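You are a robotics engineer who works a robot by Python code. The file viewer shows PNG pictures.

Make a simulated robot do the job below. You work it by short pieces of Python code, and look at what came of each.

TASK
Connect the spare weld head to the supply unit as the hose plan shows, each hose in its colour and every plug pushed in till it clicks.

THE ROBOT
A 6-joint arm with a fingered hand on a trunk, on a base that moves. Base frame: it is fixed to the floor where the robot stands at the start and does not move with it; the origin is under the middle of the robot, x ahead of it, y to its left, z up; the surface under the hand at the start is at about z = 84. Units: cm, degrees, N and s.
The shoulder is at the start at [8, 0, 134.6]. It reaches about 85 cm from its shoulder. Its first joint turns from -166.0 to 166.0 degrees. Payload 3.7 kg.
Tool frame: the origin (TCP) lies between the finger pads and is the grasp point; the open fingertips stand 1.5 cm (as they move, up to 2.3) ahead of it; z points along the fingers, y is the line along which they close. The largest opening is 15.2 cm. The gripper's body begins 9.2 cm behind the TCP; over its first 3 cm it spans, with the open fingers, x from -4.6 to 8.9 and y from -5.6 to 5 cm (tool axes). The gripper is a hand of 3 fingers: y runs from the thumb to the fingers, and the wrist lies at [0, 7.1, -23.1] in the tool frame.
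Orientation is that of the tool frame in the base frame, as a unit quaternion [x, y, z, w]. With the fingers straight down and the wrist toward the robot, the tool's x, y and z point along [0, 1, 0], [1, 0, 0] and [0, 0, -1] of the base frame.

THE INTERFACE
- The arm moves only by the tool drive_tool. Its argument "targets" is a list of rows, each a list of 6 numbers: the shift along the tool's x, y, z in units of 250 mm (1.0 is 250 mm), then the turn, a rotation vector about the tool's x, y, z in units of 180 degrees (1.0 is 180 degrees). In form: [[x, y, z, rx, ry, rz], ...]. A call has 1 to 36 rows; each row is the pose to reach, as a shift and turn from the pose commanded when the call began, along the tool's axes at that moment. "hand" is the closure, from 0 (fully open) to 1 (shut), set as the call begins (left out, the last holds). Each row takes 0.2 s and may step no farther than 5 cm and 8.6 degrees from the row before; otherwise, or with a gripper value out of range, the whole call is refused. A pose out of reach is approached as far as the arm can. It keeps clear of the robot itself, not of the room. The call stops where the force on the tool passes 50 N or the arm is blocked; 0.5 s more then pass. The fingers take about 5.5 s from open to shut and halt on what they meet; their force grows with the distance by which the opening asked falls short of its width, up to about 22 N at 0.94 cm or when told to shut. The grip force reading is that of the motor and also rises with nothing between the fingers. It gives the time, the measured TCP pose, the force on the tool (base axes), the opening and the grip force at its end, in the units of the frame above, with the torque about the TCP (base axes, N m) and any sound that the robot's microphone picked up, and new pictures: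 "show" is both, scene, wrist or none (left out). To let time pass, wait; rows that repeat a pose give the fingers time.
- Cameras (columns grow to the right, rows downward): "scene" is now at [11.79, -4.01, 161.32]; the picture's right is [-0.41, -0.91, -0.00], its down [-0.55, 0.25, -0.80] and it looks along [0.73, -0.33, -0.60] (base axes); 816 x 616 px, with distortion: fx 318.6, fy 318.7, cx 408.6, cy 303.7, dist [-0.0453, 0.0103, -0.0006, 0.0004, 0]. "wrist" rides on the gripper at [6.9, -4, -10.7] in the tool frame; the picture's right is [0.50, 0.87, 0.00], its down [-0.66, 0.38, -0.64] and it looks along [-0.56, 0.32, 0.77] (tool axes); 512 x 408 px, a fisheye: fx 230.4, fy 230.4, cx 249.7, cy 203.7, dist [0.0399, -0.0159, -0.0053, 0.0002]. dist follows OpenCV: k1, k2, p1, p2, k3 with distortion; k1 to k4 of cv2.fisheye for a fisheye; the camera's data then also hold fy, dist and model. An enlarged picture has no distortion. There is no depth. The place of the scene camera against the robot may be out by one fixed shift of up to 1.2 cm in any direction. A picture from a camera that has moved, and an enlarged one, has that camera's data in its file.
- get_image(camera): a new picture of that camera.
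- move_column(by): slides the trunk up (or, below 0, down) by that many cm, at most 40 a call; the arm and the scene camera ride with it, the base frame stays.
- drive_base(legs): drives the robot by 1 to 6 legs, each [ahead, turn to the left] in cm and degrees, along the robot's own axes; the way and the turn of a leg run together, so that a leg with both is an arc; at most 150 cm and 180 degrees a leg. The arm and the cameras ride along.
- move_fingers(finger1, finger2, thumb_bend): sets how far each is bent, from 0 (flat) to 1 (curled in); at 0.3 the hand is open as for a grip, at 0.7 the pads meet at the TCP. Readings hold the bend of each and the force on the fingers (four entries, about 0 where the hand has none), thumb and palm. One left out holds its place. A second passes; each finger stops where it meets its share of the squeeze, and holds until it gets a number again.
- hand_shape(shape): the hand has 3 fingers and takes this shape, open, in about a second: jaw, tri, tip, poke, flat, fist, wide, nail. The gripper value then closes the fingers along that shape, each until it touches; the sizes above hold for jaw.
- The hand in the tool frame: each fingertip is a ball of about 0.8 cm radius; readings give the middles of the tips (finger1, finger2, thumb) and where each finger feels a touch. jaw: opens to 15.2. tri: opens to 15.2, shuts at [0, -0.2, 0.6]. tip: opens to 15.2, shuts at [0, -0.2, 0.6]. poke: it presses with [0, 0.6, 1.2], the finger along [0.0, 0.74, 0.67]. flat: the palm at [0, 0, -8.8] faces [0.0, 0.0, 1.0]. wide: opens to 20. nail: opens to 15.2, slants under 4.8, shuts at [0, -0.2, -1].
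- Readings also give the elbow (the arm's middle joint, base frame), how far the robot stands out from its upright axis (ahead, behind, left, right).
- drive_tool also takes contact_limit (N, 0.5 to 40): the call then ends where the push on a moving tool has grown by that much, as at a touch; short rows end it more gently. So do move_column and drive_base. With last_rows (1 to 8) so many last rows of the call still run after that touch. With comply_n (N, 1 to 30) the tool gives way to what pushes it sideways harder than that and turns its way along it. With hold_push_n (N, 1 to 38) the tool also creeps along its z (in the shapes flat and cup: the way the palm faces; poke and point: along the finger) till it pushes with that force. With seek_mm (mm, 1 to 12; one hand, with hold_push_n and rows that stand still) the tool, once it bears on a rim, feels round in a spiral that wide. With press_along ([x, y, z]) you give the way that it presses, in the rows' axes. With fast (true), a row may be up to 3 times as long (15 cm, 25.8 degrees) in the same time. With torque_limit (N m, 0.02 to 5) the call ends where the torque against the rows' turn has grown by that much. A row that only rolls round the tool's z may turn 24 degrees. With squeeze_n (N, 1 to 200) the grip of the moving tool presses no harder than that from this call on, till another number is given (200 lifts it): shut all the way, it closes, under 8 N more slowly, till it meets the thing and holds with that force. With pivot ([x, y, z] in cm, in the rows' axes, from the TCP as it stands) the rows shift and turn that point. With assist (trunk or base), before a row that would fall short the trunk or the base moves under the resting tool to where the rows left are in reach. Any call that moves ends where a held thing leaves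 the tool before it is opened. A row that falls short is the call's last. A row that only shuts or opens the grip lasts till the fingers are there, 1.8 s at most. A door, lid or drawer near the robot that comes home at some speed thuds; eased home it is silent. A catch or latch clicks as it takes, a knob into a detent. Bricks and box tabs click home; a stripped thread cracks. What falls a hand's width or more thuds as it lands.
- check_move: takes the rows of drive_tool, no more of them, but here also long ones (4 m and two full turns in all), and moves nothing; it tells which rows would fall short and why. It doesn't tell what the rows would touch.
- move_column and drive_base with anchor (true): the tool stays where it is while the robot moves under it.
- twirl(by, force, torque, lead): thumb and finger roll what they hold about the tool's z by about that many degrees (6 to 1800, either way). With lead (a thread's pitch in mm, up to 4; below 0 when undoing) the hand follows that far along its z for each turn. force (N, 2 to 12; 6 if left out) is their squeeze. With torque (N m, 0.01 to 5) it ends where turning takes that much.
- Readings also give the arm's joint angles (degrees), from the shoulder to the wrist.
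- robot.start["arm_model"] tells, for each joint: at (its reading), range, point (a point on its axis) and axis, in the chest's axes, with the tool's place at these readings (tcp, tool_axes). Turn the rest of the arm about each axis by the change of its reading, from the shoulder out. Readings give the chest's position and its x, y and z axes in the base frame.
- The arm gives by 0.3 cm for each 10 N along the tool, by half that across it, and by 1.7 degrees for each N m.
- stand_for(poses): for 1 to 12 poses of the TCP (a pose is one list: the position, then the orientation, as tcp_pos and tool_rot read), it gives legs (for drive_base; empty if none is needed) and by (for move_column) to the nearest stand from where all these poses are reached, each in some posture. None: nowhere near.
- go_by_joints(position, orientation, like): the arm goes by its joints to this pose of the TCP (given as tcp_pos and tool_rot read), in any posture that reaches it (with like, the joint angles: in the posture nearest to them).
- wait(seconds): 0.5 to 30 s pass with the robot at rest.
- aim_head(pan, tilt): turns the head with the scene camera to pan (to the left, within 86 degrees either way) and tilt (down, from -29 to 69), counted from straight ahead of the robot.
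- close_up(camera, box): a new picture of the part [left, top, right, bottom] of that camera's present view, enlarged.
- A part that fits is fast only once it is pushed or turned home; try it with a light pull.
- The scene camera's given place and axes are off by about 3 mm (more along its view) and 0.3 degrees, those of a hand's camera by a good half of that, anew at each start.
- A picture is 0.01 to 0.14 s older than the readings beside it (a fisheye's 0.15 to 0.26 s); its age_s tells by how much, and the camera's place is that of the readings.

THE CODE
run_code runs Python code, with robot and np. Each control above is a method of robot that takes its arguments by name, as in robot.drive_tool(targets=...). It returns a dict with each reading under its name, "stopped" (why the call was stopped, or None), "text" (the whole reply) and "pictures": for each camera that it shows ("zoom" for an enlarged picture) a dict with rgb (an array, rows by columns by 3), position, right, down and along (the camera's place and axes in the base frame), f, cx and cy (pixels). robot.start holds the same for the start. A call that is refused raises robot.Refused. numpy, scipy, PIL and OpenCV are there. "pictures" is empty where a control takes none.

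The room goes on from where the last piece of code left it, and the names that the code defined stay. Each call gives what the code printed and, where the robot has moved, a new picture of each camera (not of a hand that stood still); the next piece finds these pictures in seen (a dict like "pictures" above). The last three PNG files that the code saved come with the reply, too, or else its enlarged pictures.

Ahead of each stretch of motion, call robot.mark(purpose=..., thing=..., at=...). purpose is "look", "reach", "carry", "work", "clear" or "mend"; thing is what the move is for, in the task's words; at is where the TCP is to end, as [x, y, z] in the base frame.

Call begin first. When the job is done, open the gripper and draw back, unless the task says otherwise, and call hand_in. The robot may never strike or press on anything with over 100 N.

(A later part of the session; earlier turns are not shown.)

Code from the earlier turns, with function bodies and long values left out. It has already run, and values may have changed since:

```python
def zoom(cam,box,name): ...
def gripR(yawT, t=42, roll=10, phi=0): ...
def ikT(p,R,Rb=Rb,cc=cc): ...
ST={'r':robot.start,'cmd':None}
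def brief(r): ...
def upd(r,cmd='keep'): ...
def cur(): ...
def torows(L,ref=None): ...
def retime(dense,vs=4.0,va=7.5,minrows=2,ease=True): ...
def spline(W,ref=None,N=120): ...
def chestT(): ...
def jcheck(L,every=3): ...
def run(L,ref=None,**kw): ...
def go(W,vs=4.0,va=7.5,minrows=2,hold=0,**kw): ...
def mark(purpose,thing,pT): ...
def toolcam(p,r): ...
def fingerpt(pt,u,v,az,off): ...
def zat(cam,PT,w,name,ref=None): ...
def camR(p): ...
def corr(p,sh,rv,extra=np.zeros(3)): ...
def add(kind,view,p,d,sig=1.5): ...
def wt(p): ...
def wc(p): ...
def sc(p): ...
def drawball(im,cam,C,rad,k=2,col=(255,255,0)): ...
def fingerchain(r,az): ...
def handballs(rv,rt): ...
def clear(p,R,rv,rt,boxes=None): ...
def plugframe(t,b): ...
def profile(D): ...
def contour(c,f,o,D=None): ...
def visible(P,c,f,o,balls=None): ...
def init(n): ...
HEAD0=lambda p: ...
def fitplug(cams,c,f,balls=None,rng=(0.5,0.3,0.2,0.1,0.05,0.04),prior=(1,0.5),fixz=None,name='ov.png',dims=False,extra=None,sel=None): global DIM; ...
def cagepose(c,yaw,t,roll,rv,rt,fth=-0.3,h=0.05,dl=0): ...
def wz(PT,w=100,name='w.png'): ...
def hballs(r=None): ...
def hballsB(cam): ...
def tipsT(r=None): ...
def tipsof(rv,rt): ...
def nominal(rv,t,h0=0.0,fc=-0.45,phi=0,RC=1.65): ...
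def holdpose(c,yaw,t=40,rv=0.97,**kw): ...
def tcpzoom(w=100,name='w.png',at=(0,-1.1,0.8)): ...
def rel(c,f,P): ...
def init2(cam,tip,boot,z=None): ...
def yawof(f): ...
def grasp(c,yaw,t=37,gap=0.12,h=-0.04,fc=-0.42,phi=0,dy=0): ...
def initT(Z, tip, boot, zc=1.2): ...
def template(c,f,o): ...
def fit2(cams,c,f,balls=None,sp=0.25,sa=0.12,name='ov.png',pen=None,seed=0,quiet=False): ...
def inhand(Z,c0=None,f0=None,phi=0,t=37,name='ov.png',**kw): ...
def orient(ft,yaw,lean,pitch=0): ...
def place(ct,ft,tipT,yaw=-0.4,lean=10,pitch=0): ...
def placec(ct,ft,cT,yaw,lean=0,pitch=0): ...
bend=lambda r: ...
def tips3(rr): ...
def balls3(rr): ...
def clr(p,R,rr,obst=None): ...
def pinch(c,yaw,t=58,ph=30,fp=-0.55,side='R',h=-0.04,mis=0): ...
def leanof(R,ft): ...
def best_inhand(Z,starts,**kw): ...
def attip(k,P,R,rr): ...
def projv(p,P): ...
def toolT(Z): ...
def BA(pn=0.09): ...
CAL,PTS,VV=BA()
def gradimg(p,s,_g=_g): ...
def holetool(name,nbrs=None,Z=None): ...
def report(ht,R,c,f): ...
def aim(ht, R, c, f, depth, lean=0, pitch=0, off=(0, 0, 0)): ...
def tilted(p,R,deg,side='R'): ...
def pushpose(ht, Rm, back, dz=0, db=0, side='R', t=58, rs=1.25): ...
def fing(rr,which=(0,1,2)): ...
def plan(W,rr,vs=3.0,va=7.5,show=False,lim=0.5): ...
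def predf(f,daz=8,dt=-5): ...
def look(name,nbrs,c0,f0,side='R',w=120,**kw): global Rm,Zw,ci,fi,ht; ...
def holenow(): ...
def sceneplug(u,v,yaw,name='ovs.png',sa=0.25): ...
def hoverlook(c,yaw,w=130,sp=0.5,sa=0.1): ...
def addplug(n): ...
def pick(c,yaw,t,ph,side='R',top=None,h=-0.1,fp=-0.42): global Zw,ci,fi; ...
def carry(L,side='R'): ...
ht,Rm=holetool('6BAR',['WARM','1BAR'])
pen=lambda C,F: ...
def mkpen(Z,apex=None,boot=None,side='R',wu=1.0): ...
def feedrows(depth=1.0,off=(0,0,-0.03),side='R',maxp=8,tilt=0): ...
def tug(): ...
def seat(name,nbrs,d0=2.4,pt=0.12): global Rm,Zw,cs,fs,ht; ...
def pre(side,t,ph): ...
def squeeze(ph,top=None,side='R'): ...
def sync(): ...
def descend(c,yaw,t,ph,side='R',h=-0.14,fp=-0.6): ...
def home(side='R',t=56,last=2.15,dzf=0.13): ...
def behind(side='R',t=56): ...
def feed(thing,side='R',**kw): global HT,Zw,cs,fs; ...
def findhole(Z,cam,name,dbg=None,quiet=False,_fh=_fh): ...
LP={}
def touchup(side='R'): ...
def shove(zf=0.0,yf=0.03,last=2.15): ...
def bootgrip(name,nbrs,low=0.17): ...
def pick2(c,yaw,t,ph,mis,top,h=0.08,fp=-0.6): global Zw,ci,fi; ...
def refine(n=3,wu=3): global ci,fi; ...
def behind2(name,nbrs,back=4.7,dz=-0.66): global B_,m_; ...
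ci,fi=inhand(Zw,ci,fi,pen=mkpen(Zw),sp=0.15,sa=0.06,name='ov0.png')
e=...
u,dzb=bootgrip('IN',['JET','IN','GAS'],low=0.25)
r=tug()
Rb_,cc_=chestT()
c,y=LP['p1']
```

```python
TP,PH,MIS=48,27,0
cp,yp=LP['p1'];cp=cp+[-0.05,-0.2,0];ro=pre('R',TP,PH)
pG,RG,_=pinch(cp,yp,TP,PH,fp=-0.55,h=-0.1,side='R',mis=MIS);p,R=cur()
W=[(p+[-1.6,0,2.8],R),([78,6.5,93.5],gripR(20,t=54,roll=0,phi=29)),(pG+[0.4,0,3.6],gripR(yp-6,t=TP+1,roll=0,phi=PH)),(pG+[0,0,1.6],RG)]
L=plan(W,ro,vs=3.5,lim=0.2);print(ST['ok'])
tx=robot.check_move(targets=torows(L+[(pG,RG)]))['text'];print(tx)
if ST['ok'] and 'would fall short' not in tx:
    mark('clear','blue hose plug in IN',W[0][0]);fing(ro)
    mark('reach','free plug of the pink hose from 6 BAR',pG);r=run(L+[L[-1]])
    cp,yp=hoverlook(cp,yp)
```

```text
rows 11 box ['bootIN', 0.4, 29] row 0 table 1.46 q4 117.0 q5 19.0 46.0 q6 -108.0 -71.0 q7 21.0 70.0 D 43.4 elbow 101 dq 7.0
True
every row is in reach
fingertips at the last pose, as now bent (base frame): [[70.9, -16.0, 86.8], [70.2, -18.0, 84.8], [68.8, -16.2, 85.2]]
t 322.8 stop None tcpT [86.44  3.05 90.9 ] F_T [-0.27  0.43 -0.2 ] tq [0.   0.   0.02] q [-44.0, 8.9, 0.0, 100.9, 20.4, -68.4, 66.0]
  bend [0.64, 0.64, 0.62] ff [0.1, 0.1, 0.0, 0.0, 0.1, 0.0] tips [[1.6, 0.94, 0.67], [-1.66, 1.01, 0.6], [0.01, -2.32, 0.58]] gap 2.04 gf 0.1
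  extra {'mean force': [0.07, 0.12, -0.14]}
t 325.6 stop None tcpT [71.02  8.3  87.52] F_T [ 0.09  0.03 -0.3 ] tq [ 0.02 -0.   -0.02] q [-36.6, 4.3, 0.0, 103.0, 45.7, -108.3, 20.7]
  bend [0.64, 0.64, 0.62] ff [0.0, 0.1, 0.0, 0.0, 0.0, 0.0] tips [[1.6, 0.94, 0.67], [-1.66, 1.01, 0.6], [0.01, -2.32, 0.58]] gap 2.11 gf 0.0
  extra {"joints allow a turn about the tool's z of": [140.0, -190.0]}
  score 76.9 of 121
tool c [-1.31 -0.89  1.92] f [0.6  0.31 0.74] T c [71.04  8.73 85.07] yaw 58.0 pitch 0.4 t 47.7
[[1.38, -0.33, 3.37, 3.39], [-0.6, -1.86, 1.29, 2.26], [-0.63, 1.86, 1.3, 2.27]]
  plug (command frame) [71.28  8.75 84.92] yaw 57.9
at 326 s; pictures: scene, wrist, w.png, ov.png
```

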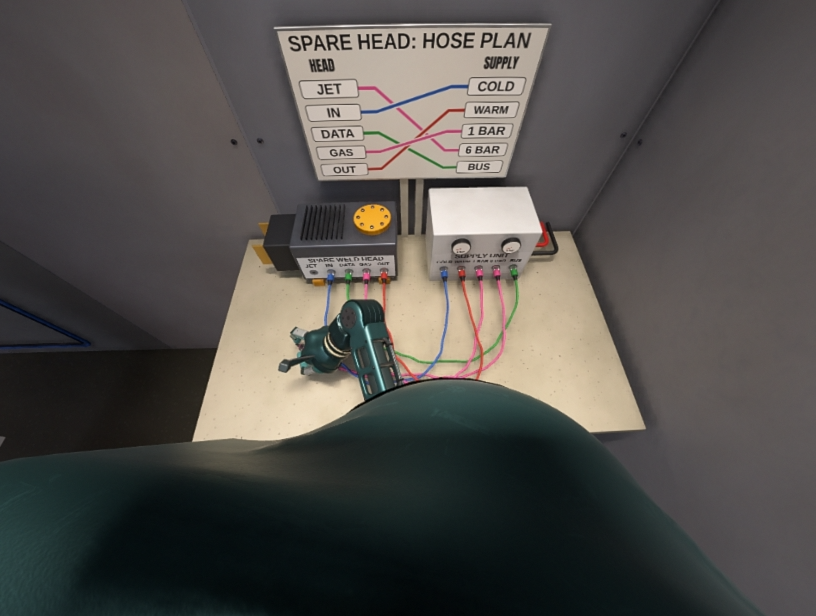

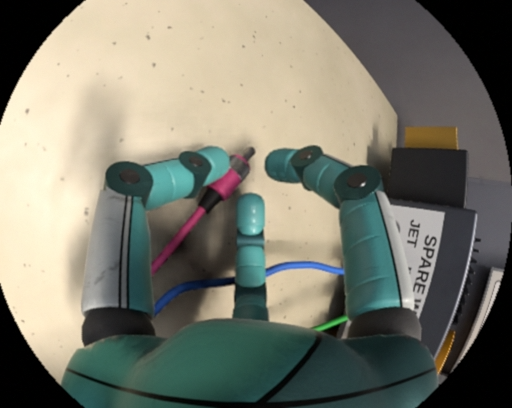

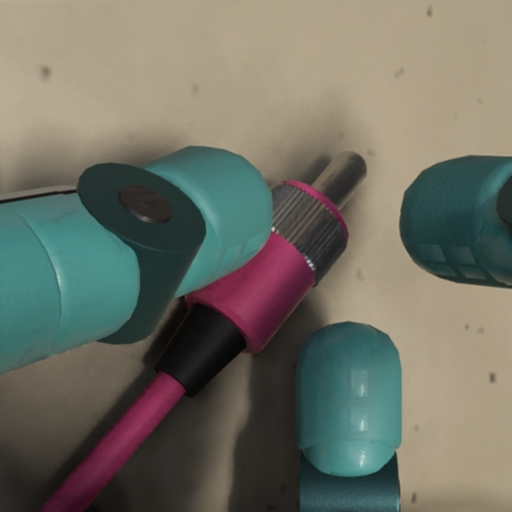

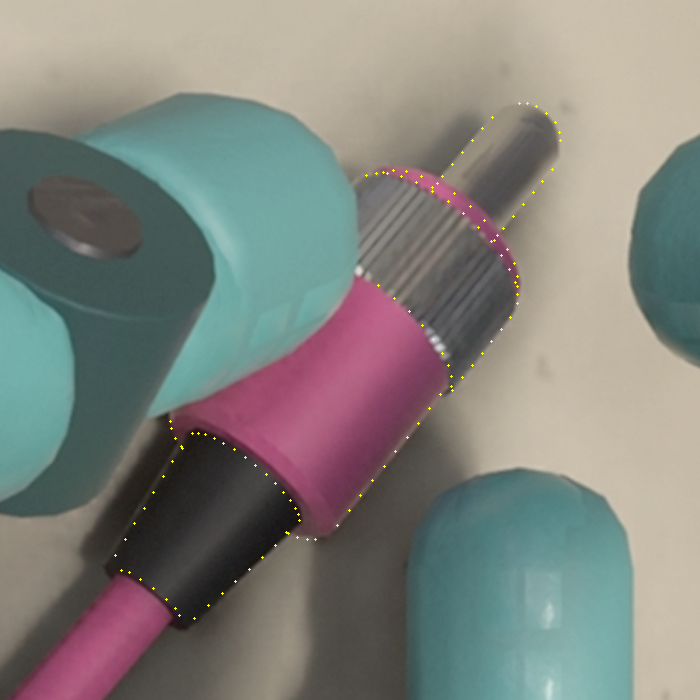

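```python
ok=pick2(cp,yp,TP,PH,0,1.1,h=0.1,fp=-0.58);print(ok)
```

```text
['bootIN', 13.17, 21, 0.06]
t 327.3 stop None tcpT [71.12  8.27 86.13] F_T [ 0.01 -1.17  4.4 ] tq [-0.    0.04  0.  ] q [-36.6, 4.1, 0.0, 100.3, 45.0, -106.2, 18.5]
  bend [0.64, 0.64, 0.62] ff [0.0, 0.0, 0.0, 0.0, 3.1, 0.0] tips [[1.6, 0.94, 0.67], [-1.66, 1.01, 0.6], [0.01, -2.32, 0.58]] gap 2.06 gf 0.7
  extra {'touch': [None, None, [-0.55, -2.48, 1.49]], "joints allow a turn about the tool's z of": [140.0, -190.0]}
t 328.6 stop None tcpT [71.11  8.15 86.01] F_T [ 0.15 -0.69  0.2 ] tq [-0.02  0.02 -0.03] q [-36.8, 4.2, 0.0, 100.4, 44.6, -106.4, 18.8]
  bend [0.68, 0.65, 0.64] ff [0.0, 2.1, 0.0, 0.0, 2.1, 0.1] tips [[1.11, 0.59, 0.6], [-1.38, 0.83, 0.73], [-0.07, -1.79, 0.59]] gap 1.21 gf 2.7
  extra {'mean force': [-0.25, -0.02, 2.35], 'touch': [None, [-1.11, 0.2, 0.67], [-0.25, -1.25, 0.62]]}
  touch offsets [[-0.62, 0.3, 0.01], [0.52, -0.23, 0.04]]
  score 56.9 of 99
tool c [-0.3  -0.39  1.03] f [0.6  0.28 0.75] T c [71.18  8.65 84.99] yaw 58.8 pitch -0.5 t 48.3
[[0.81, -0.25, 1.55, 1.57], [-0.53, -1.57, -0.11, 1.57], [-0.59, 1.36, -0.03, 1.36]]
True
at 329 s; pictures: scene, wrist, w0.png, ov0.png
```

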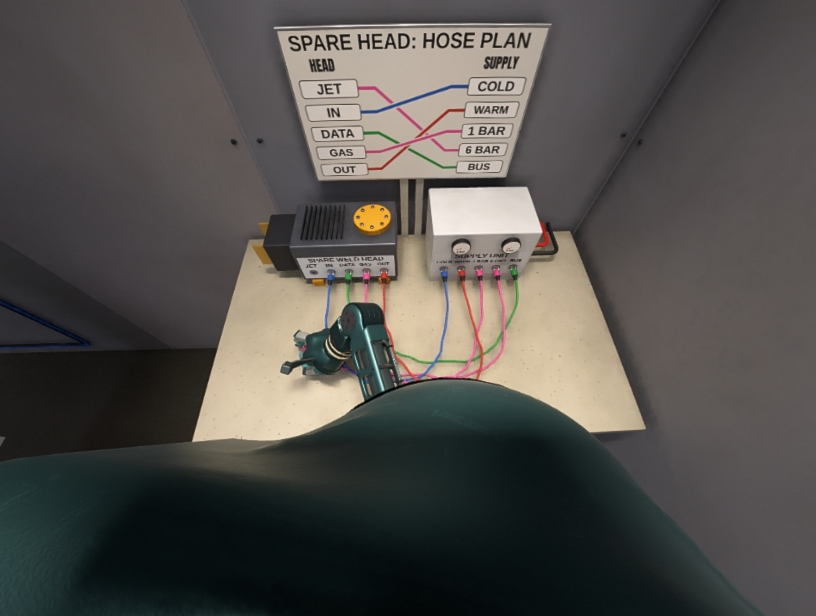

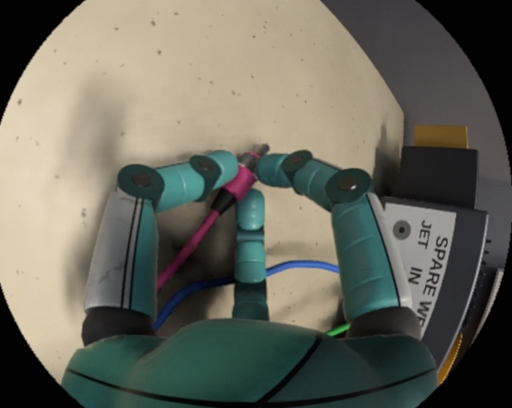

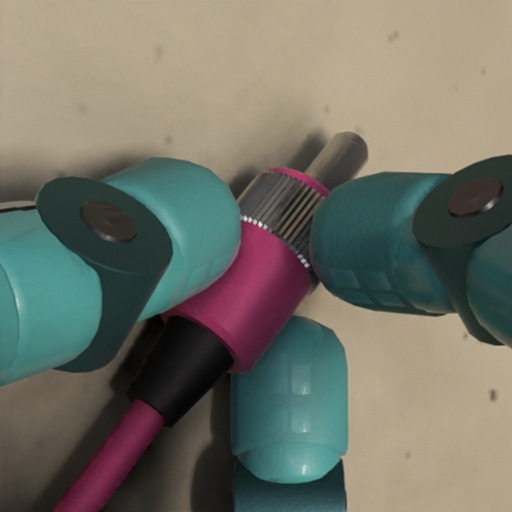

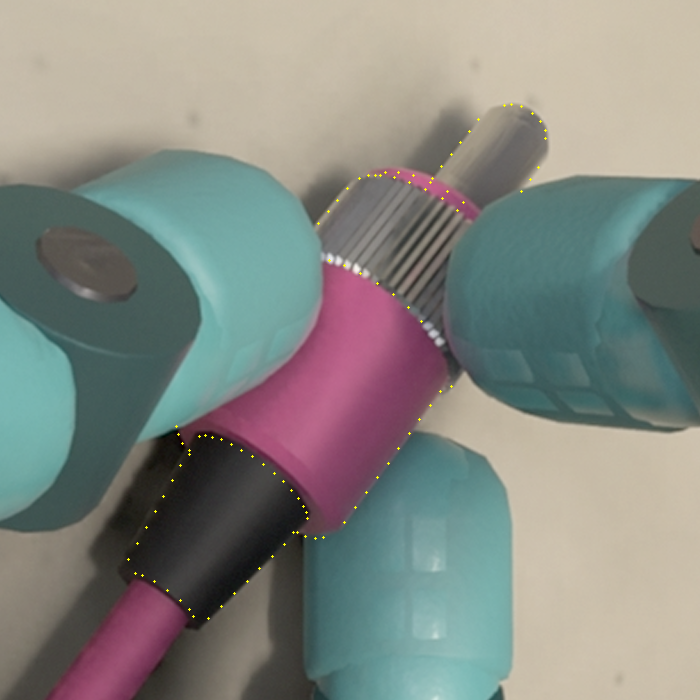

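```python
r=fing([1.1,1.12,1.68],which=(1,2));u=touchup()
p,R=cur();fe=predf(fi,0,-3);rr=np.linalg.norm(np.array(ST['r']['fingertips'])[:,:2],axis=1)
W=[(p+[0.1,0.2,1.3],R),placec(ci,fi,[74.5,12.3,87.8],46,lean=2,pitch=3),placec(ci,fe,[80.5,14.8,89.8],24,lean=4,pitch=5),placec(ci,fe,[84.6,12.8,90.8],8,lean=6,pitch=4),place(ci,fe,PTS['JET']+[-2.2,1.0,0.3],lean=7,pitch=3),place(ci,fe,PTS['JET']+[-1,0,0],lean=7,pitch=3)]
L=plan(W,rr,vs=1.7,va=5);print(ST['ok']);tx=robot.check_move(targets=torows(L))['text'];print(tx)
if ST['ok'] and 'would fall short' not in tx and 3<r['finger forces'][1]<8:
    mark('carry','pink hose plug (from 6 BAR) to JET',L[-1][0]);carry(L)
    look('JET',['JET','DATA','GAS'],ci,fe)
```

```text
t 329.6 stop None tcpT [71.07  8.15 86.06] F_T [-0.61  0.2   2.6 ] tq [0.01 0.05 0.03] q [-36.7, 4.2, 0.0, 100.4, 44.7, -106.5, 18.8]
  bend [0.68, 0.67, 0.66] ff [0.0, 5.0, 0.0, 0.0, 7.5, 0.0] tips [[1.11, 0.59, 0.6], [-1.23, 0.74, 0.7], [0.01, -1.93, 0.68]] gap 1.25 gf 5.7
  extra {'mean force': [-0.4, -0.15, 1.85], 'touch': [None, [-1.03, 0.12, 0.74], [-0.33, -1.59, 1.01]]}
  touch offsets [[-0.57, 0.31, -0.1], [0.46, -0.12, -0.33]]
rows 17 box ['bootIN', 1.46, 26] row 16 table 0.83 q4 104.0 q5 11.0 46.0 q6 -107.0 -75.0 q7 20.0 83.0 D 46.3 elbow 101 dq 6.0
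True
every row is in reach
fingertips at the last pose, as now bent (base frame): [[84.4, -23.4, 91.6], [82.7, -24.2, 90.1], [83.8, -21.5, 89.8]]
t 333.5 stop None tcpT [86.    7.42 91.04] F_T [-0.5  -0.08  0.2 ] tq [ 0.01  0.   -0.02] q [-51.8, 16.9, 0.0, 94.9, 12.6, -75.2, 80.2]
  bend [0.68, 0.67, 0.66] ff [0.0, 4.8, 0.0, 0.0, 4.8, 0.0] tips [[1.11, 0.59, 0.6], [-1.23, 0.74, 0.7], [-0.02, -1.85, 0.85]] gap 1.26 gf 4.9
  extra {'touch': [None, [-0.99, 0.2, 0.72], [-0.28, -1.27, 0.78]], "joints allow a turn about the tool's z of": [70.0, -270.0]}
  hole JET [90.47  7.55 90.02] offset [ 0.   -0.02 -0.24] r 0.38 score 1.19
  ring DATA [90.42 -1.72 90.05] offset [ 0.   -0.1  -0.21] r 1.13 score 0.39
  ring GAS [90.39 -6.33 90.05] offset [ 0.   -0.11 -0.21] r 1.11 score 0.18
  hole shift [-0.09  0.06 -0.13] res [ 0.7 -0.2 -0.6 -0.1 -0.1  0.5]
  score 66.0 of 103
tool c [-0.16 -0.5   1.03] f [0.64 0.31 0.71] T c [86.53  7.68 90.05] yaw -0.6 pitch 3.2 t 45.0
[[0.84, -0.26, 1.49, 1.51], [-0.53, -1.58, 0.11, 1.58], [-0.45, 1.25, -0.35, 1.29]]
  tip-hole (a,b,z) [-0.99  0.17  0.08] yaw -0.5 pitch 3.1
at 334 s; pictures: scene, wrist, hz.png, w.png, ov.png
```

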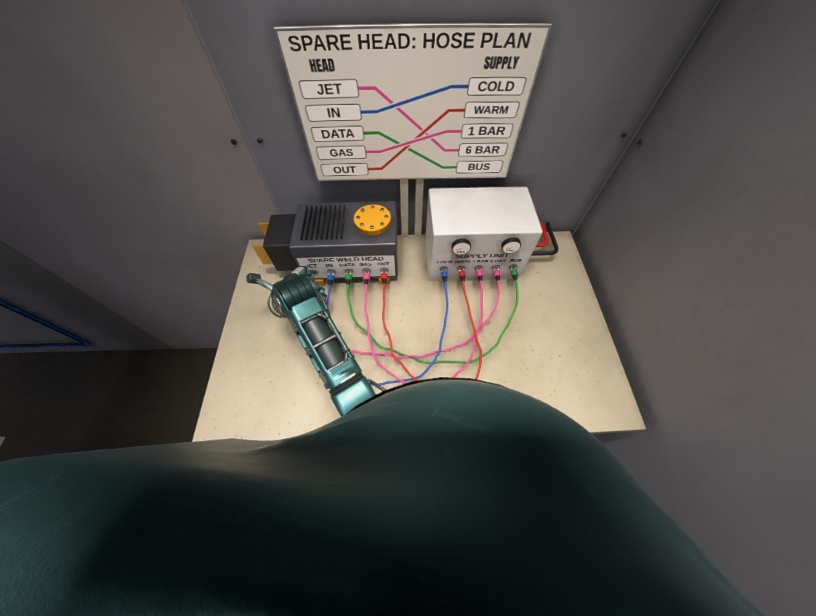

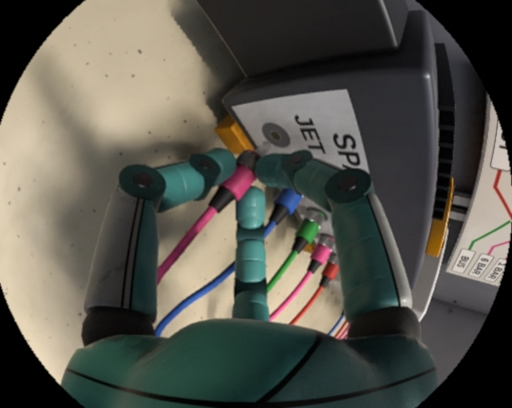

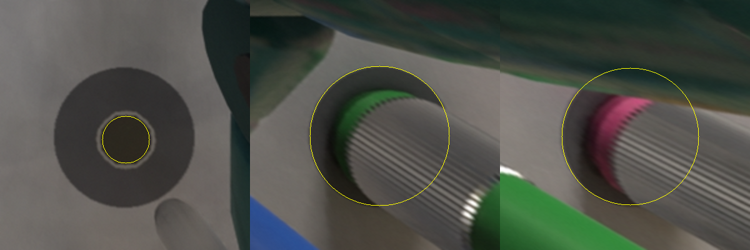

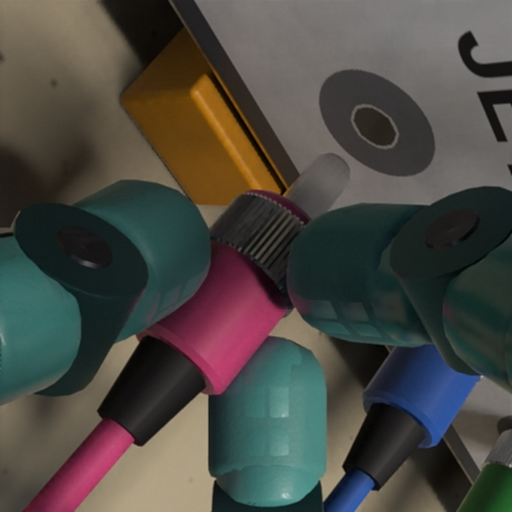

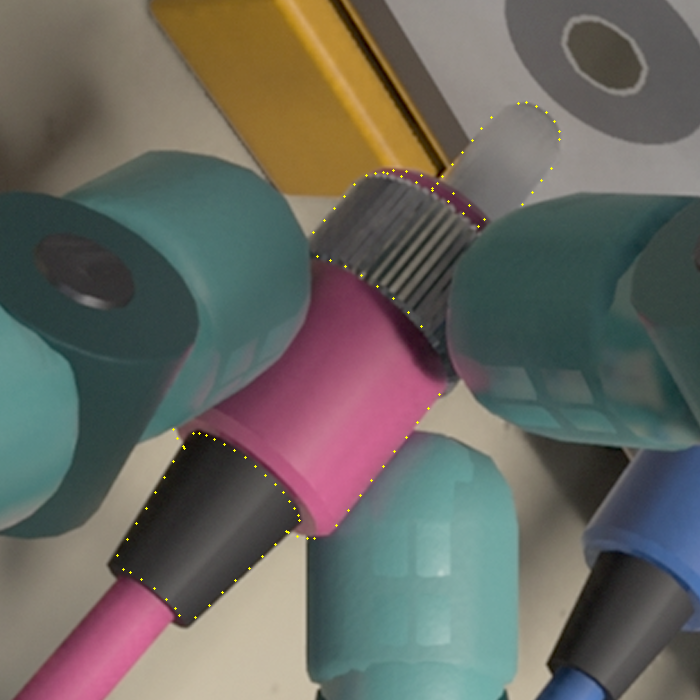

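```python
refine(2)
rr=np.linalg.norm(np.array(ST['r']['fingertips'])[:,:2],axis=1)
kw=dict(depth=1.02,off=(0,0.0,0.0),tilt=4,maxp=5)
Lf=feedrows(**kw);C_=[clr(p,R,rr) for p,R in Lf];print([c[:2] for c in C_][-3:])
if min(c[1] for c in C_)>0.1:
    ok=feed('pink hose plug into JET',**kw);print(ok)
    ST['busy']='JET';e=seat('JET',['JET','IN','DATA'],pt=0.05,d0=2.3)
```

```text
tip-hole (a,b,z) [-0.98  0.16  0.07] yaw -0.5 pitch 3.2
  tip-hole (a,b,z) [-1.02  0.18  0.11] yaw -1.1 pitch 2.3
[[0.85, -0.27, 1.46], [-0.51, -1.6, 0.08], [-0.45, 1.22, -0.38]]
[['bootIN', 0.17], ['bootIN', 0.12], ['bootIN', 0.12]]
t 336.4 stop None tcpT [87.83  7.34 91.02] F_T [-2.55 -0.31 -0.3 ] tq [-0.04  0.05  0.02] q [-50.8, 17.1, 0.0, 92.1, 12.3, -70.0, 76.2]
  bend [0.68, 0.67, 0.66] ff [0.1, 4.3, 0.1, 0.0, 4.3, 0.0] tips [[1.11, 0.59, 0.6], [-1.33, 0.67, 0.68], [-0.01, -1.95, 0.72]] gap 1.24 gf 4.2
  extra {'touch': [None, [-1.06, 0.21, 0.7], [-0.18, -1.26, 0.72]], "joints allow a turn about the tool's z of": [60.0, -270.0]}
  score 59.6 of 106
tool c [-0.47 -0.67  0.75] f [0.61 0.29 0.74] T c [87.99  7.61 89.95] yaw 0.3 pitch 4.6 t 47.6
[[1.21, -0.26, 1.6, 1.62], [-0.19, -1.58, 0.1, 1.58], [-0.12, 1.33, -0.25, 1.36]]
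  tip-hole (a,b,z) [0.43 0.03 0.14] yaw 0.4 pitch 4.4
True
  ring JET [90.47  7.58 90.06] offset [ 0.    0.02 -0.2 ] r 1.09 score 0.28
  ring IN [90.45  2.93 90.06] offset [ 0.   -0.04 -0.2 ] r 1.12 score 0.4
  ring DATA [90.42 -1.69 90.06] offset [ 0.   -0.06 -0.2 ] r 1.12 score 0.38
  hole shift [-0.08  0.08 -0.11] res [ 0.2  0.3 -0.2 -0.5  0.3  0.2]
  score 60.7 of 107
tool c [-0.48 -0.67  0.76] f [0.6  0.29 0.74] T c [87.99  7.6  89.95] yaw 0.2 pitch 4.3 t 47.9
[[1.21, -0.25, 1.61, 1.63], [-0.18, -1.57, 0.1, 1.57], [-0.12, 1.34, -0.24, 1.36]]
  tip-hole (a,b,z) [ 0.53 -0.03  0.02] yaw 0.1 pitch 4.3
at 337 s; pictures: scene, wrist, hz.png, w.png, ov.png
```

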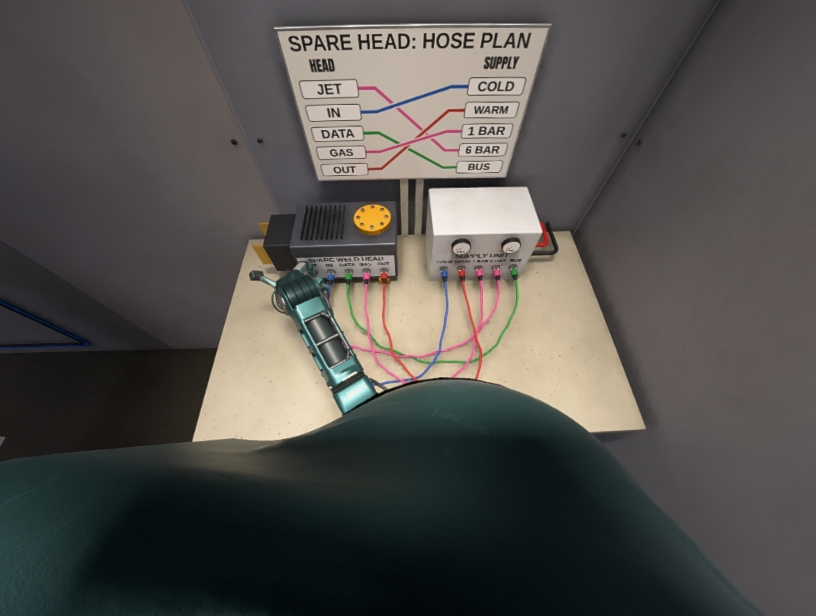

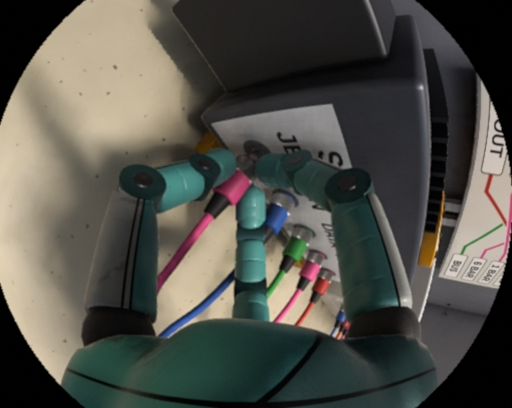

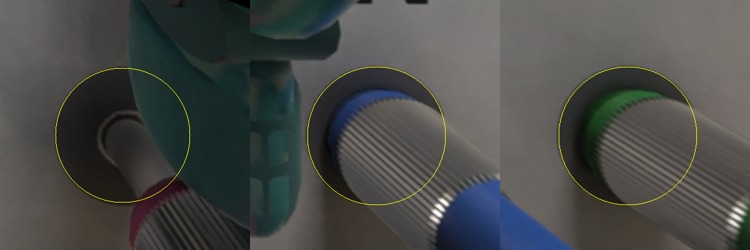

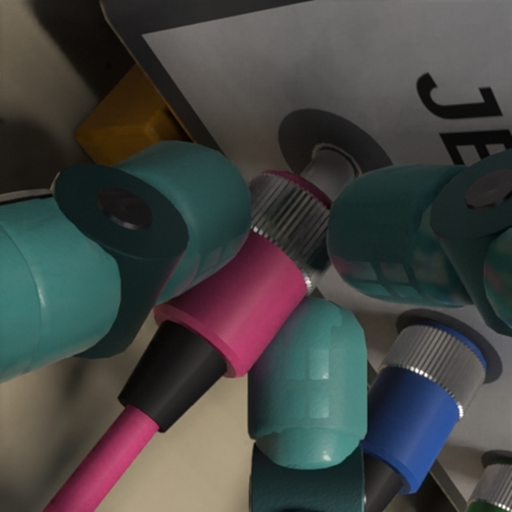

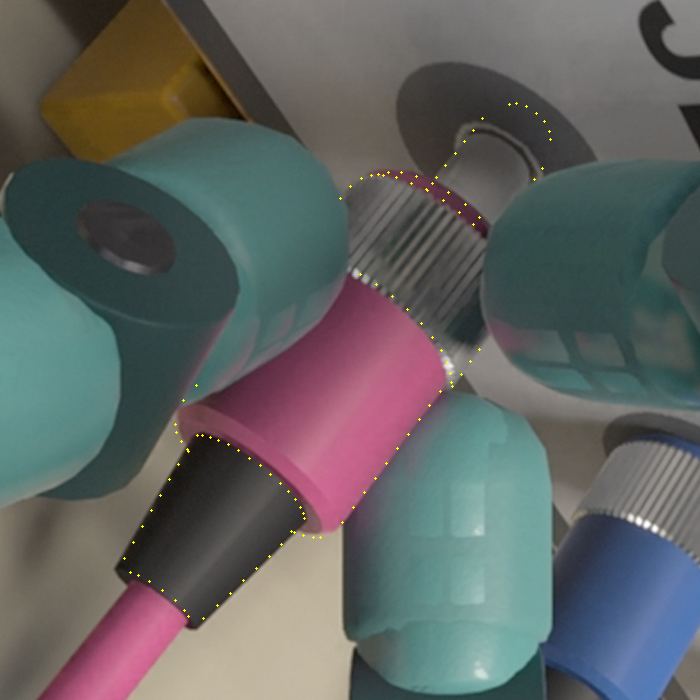

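```python
e=behind2('JET',['JET','DATA','GAS'],back=4.9,dz=-0.7)
```

```text
t 337.6 stop None tcpT [88.    7.25 91.27] F_T [-0.61 -0.65 -0.4 ] tq [ 0.   -0.01  0.01] q [-50.8, 17.2, 0.0, 91.9, 12.4, -69.9, 76.2]
  bend [0.65, 0.64, 0.62] ff [0.0, 0.0, 0.0, 0.0, 0.1, 0.0] tips [[1.56, 0.86, 0.58], [-1.67, 1.05, 0.65], [0.02, -2.39, 0.74]] gap 2.2 gf 0.1
  extra {'mean force': [-0.57, 0.1, -0.05]}
t 339.4 stop None tcpT [85.36  7.57 90.3 ] F_T [-1.12 -0.42  0.  ] tq [0.   0.   0.01] q [-51.7, 10.4, 0.0, 96.7, 14.9, -63.3, 73.1]
  bend [0.65, 0.64, 0.62] ff [0.0, 0.0, 0.0, 0.1, 0.0, 0.0] tips [[1.56, 0.86, 0.58], [-1.67, 1.05, 0.65], [0.02, -2.39, 0.74]] gap 2.2 gf 0.2
  extra {"joints allow a turn about the tool's z of": [60.0, -270.0]}
  ring JET [90.47  7.62 90.01] offset [ 0.    0.05 -0.25] r 1.11 score 0.53
  ring DATA [90.42 -1.54 90.  ] offset [ 0.    0.09 -0.26] r 1.11 score 0.4
  ring GAS [90.39 -6.13 89.99] offset [ 0.    0.09 -0.27] r 1.11 score 0.19
  hole shift [ 0.03  0.04 -0.28] res [-0.4 -0.2  0.4  0.2  0.7  0.2]
  score 67.5 of 117
tool c [0.94 0.58 2.33] f [0.54 0.29 0.79] T c [87.91  7.51 89.92] yaw 0.3 pitch 4.0 t 52.3
[[-0.97, 0.09, 1.61, 1.61], [-2.59, -1.67, -0.57, 1.76], [-2.61, 2.16, -0.83, 2.31]]
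  tip-hole (a,b,z) [ 0.49  0.01 -0.01] yaw 0.3 pitch 3.9
boot [-4.85 -0.02 -0.38] tips would close at [-4.75  0.05 -0.74]
at 339 s; pictures: scene, wrist, hz.png, w.png, ov.png
```

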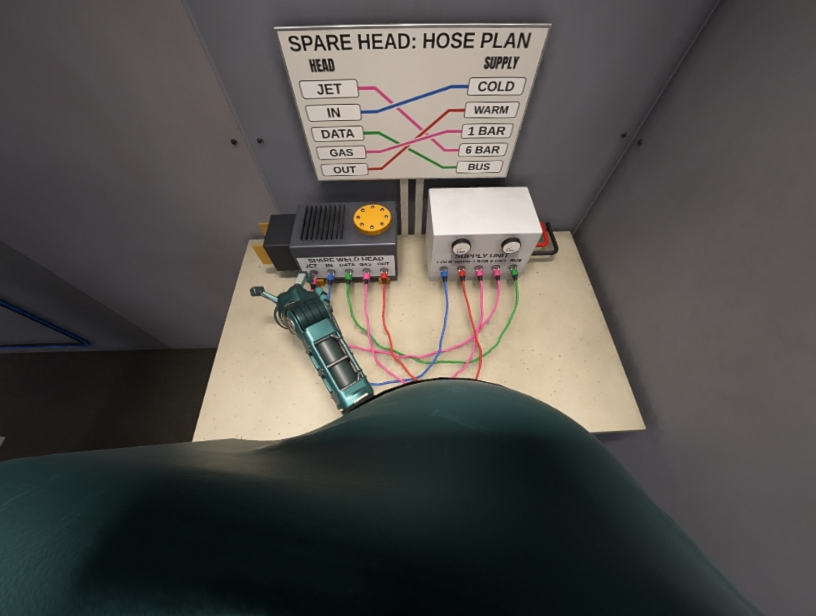

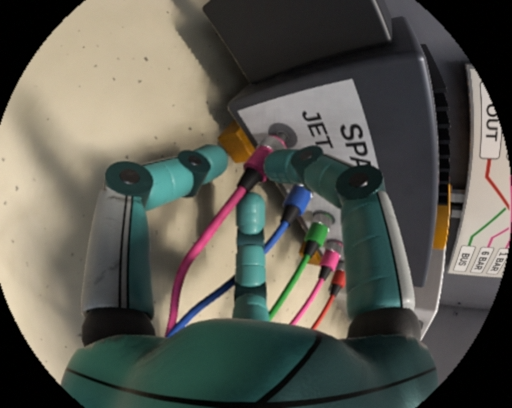

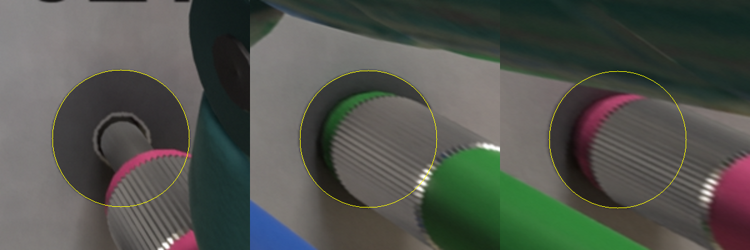

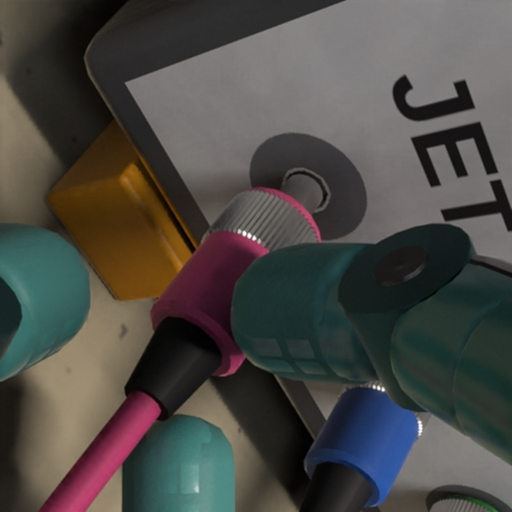

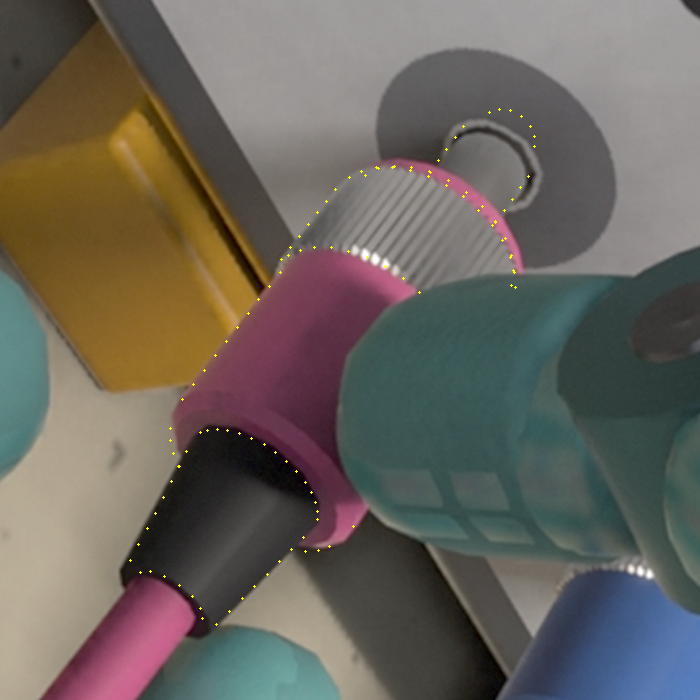

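```python
u,dzb=bootgrip('JET',['JET','DATA','GAS'],low=0.25)
if u is not None and u>-0.12 and dzb<0.1: r=shove(zf=-0.05)
```

```text
t 340.7 stop None tcpT [85.32  7.57 90.27] F_T [-0.54  0.01 -0.8 ] tq [0.01 0.01 0.  ] q [-51.7, 10.4, 0.0, 96.7, 14.9, -63.3, 73.2]
  bend [0.65, 0.67, 0.69] ff [0.0, 1.7, 0.0, 0.0, 1.5, 0.1] tips [[1.56, 0.86, 0.58], [-1.11, 0.71, 0.85], [0.0, -1.16, 0.63]] gap 1.17 gf 1.7
  extra {'mean force': [-0.34, -0.21, -0.24], 'touch': [None, [-0.53, 0.25, 0.73], [-0.27, -0.52, 0.75]]}
  touch offsets [[0.06, 0.69, 0.29], [0.14, -0.69, 0.01]]
  ring JET [90.47  7.61 90.07] offset [ 0.    0.05 -0.19] r 1.11 score 0.51
  ring DATA [90.42 -1.57 90.06] offset [ 0.    0.06 -0.2 ] r 1.12 score 0.4
  ring GAS [90.39 -6.13 90.07] offset [ 0.    0.09 -0.19] r 1.1 score 0.17
  hole shift [ 0.02  0.04 -0.21] res [-0.3 -0.1  0.5 -0.2  0.3  0.4]
  score 57.0 of 102
tool c [1.15 0.5  2.17] f [0.49 0.32 0.81] T c [87.82  7.67 90.09] yaw -2.7 pitch 1.9 t 54.2
[[-0.97, -0.14, 1.36, 1.37], [-2.11, -1.38, -0.73, 1.56], [-2.34, 0.79, -0.58, 0.98]]
  tip-hole (a,b,z) [ 0.4   0.02 -0.  ] yaw -2.6 pitch 2.0
boot [-4.94  0.26 -0.19] tips [-4.74 -0.04 -0.84] u 0.14880833573233535
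t 344.1 stop None tcpT [86.77  7.81 90.85] F_T [-19.85  -0.55  -3.6 ] tq [-0.04  0.21 -0.25] q [-50.3, 13.6, 0.0, 93.7, 16.0, -65.0, 72.7]
  bend [0.65, 0.65, 0.69] ff [0.1, 18.5, 0.0, 0.0, 5.2, 0.1] tips [[1.56, 0.86, 0.58], [-1.63, 0.94, 0.65], [-0.05, -1.01, 0.55]] gap 0.99 gf 11.4
  extra {'touch': [None, [-1.12, 0.82, 0.89], [-0.33, -0.53, 0.66]], "joints allow a turn about the tool's z of": [60.0, -270.0]}
no sound
at 344 s; pictures: scene, wrist, w.png, ov.png, w1.png
```

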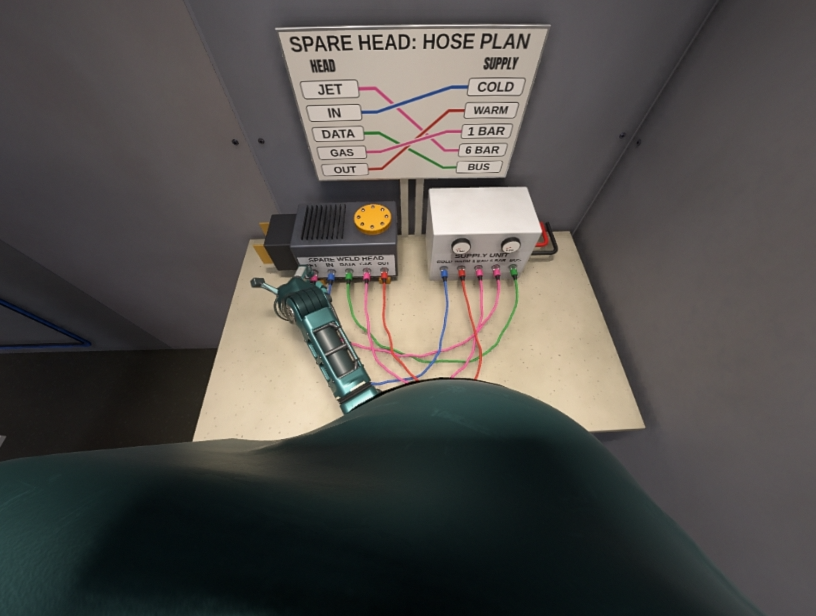

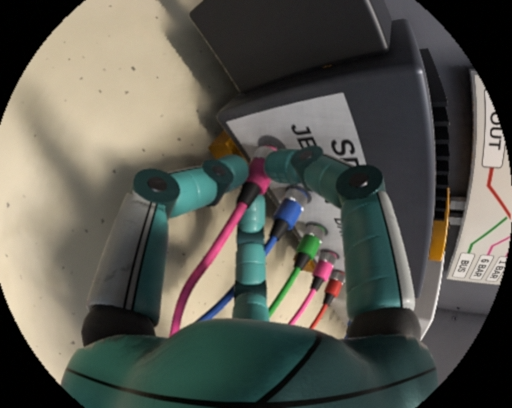

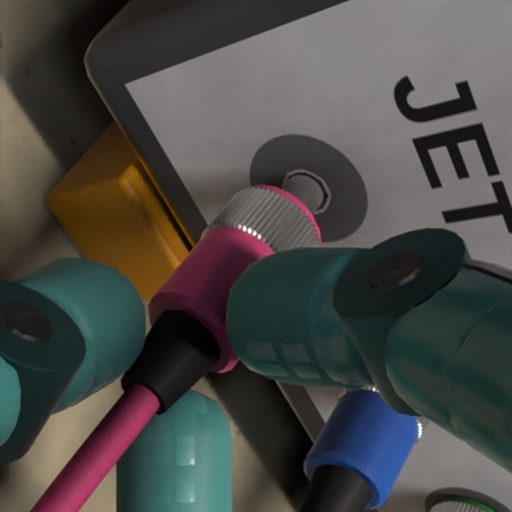

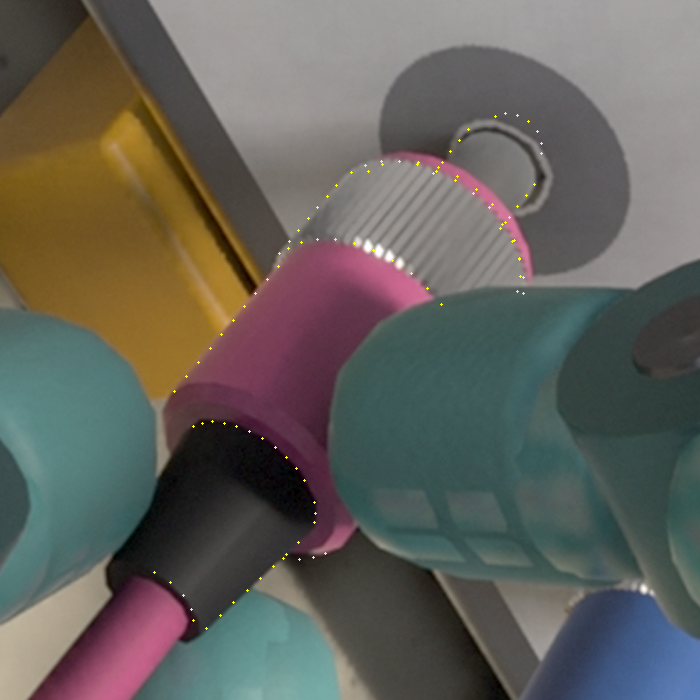

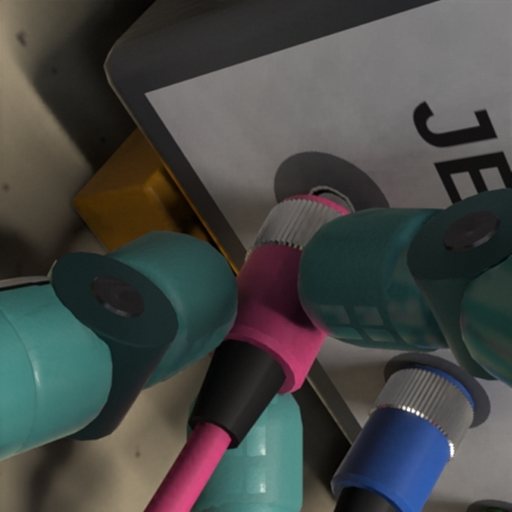

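```python
u=touchup();e=seat('JET',['JET','IN','DATA','GAS'],pt=-0.06,d0=1.95)
T=(np.array(ST['r']['fingertips'])-ht)@Rm.T;print('boot',Rm@(cs-2.42*fs-ht),'tips',T)
zoom('scene',[285,255,365,315],'s.png')
```

```text
touch offsets [[0.42, 0.35, 0.17], [0.08, -0.56, -0.06]]
  ring JET [90.47  7.67 90.19] offset [ 0.    0.1  -0.07] r 1.11 score 0.35
  ring IN [90.45  3.05 90.17] offset [ 0.    0.08 -0.09] r 1.12 score 0.34
  ring DATA [90.42 -1.53 90.19] offset [ 0.    0.1  -0.07] r 1.12 score 0.39
  ring GAS [90.39 -6.13 90.2 ] offset [ 0.    0.1  -0.06] r 1.12 score 0.38
  hole shift [-0.01  0.1  -0.07] res [ 0.1  0.3  0.3 -0.6  0.1  0.3 -0.4  0.1]
  score 52.4 of 93
tool c [0.44 0.55 1.57] f [0.48 0.19 0.85] T c [88.42  7.53 90.49] yaw 3.3 pitch -4.0 t 58.6
[[-0.24, 0.3, 1.47, 1.5], [-1.71, -1.25, -0.9, 1.54], [-1.41, 1.21, -0.5, 1.31]]
  tip-hole (a,b,z) [ 0.9   0.04 -0.05] yaw 3.4 pitch -4.0
boot [-4.44 -0.28  0.32] tips [[-2.19  0.16  1.64]
 [-3.72 -1.49 -0.62]
 [-3.53  0.99 -0.25]]
at 344 s; pictures: w.png, ov.png, s.png
```

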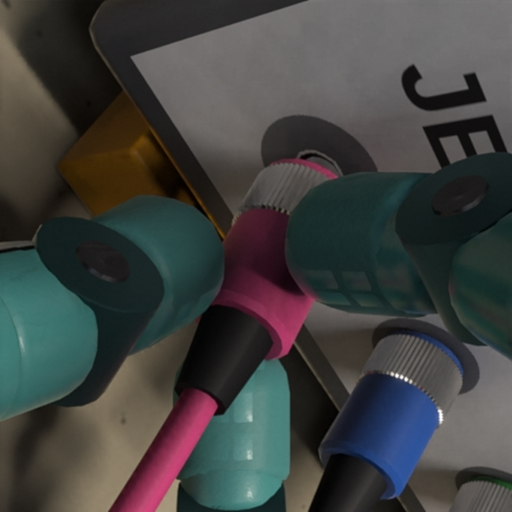

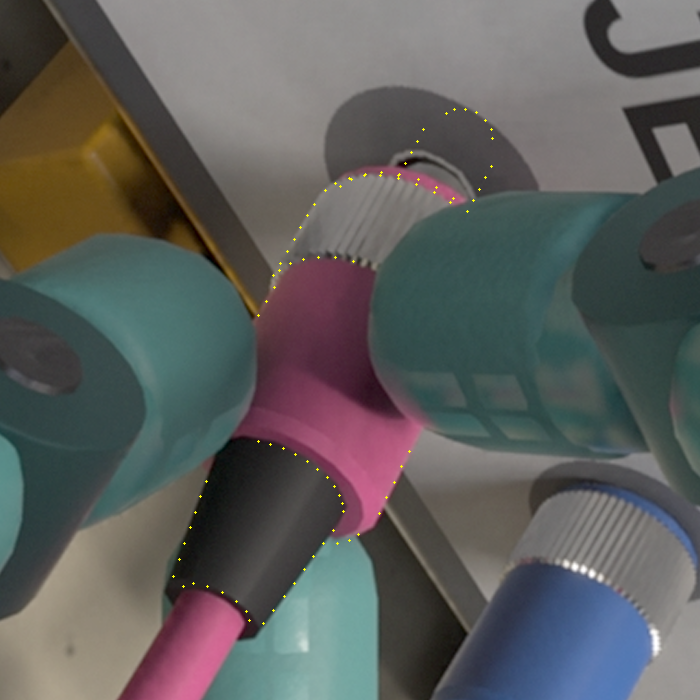

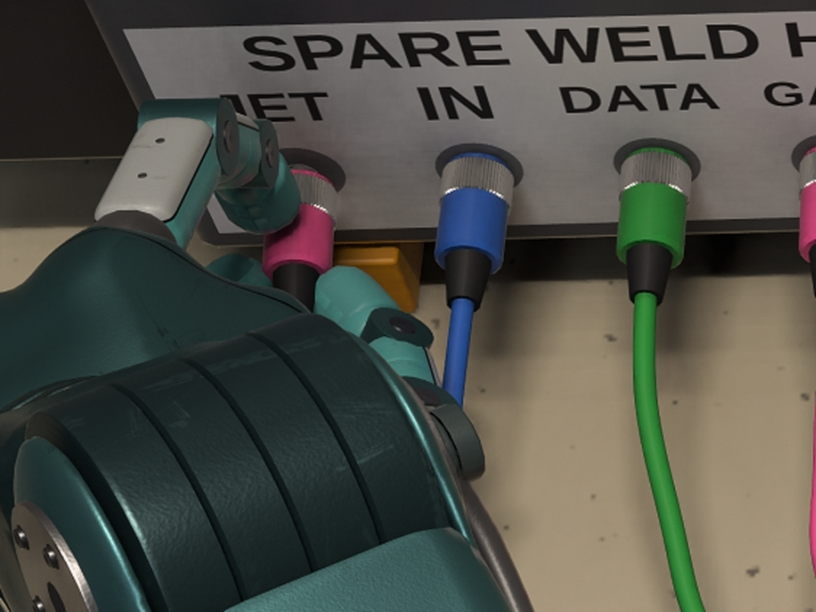

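```python
p,R=cur()
L=[(p+[a,b,z],R) for a,b,z in ((0,0.14,-0.05),(0,0.28,-0.1),(0.05,0.4,-0.16),(0.15,0.42,-0.18),(0.15,0.42,-0.18))]
mark('work','pink hose plug into JET',L[-1][0])
r=run(L,contact_limit=12);print('SNAP' if 'snap' in r['text'] else 'no sound')
if r['stopped']: sync()
u=touchup();e=seat('JET',['JET','IN','DATA','GAS'],pt=-0.02,d0=1.7)
```

```text
t 345.3 stop None tcpT [86.74  7.92 90.52] F_T [-20.5   -2.82  -2.3 ] tq [-0.02  0.2  -0.32] q [-50.8, 14.1, 0.0, 92.7, 15.6, -64.2, 73.2]
  bend [0.65, 0.64, 0.69] ff [0.0, 20.3, 0.1, 0.0, 3.5, 0.0] tips [[1.56, 0.86, 0.58], [-1.63, 1.02, 0.66], [0.01, -0.77, 0.5]] gap 0.85 gf 11.7
  extra {'touch': [None, [-1.35, 0.9, 0.89], [-0.28, -0.33, 0.54]], "joints allow a turn about the tool's z of": [60.0, -270.0]}
no sound
  touch offsets [[0.3, 0.24, 0.02], [0.0, -0.53, -0.05]]
  ring JET [90.47  7.49 90.08] offset [ 0.   -0.08 -0.18] r 1.11 score 0.31
  ring IN [90.45  2.87 90.06] offset [ 0.   -0.1  -0.19] r 1.12 score 0.4
  ring DATA [90.42 -1.75 90.06] offset [ 0.   -0.13 -0.2 ] r 1.12 score 0.39
  ring GAS [90.39 -6.37 90.05] offset [ 0.   -0.15 -0.21] r 1.12 score 0.37
  hole shift [-0.04 -0.05 -0.15] res [-0.7  0.1  0.2 -0.1  0.4 -0.1  0.6 -0. ]
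  score 48.0 of 85
tool c [0.35 0.71 1.41] f [0.48 0.22 0.85] T c [88.26  7.45 90.25] yaw 1.7 pitch -3.2 t 58.2
[[-0.09, 0.48, 1.4, 1.48], [-1.52, -1.18, -0.93, 1.51], [-1.26, 1.18, -0.4, 1.24]]
  tip-hole (a,b,z) [ 0.93  0.01 -0.05] yaw 1.5 pitch -3.3
at 345 s; pictures: scene, wrist, hz.png, w.png, ov.png
```

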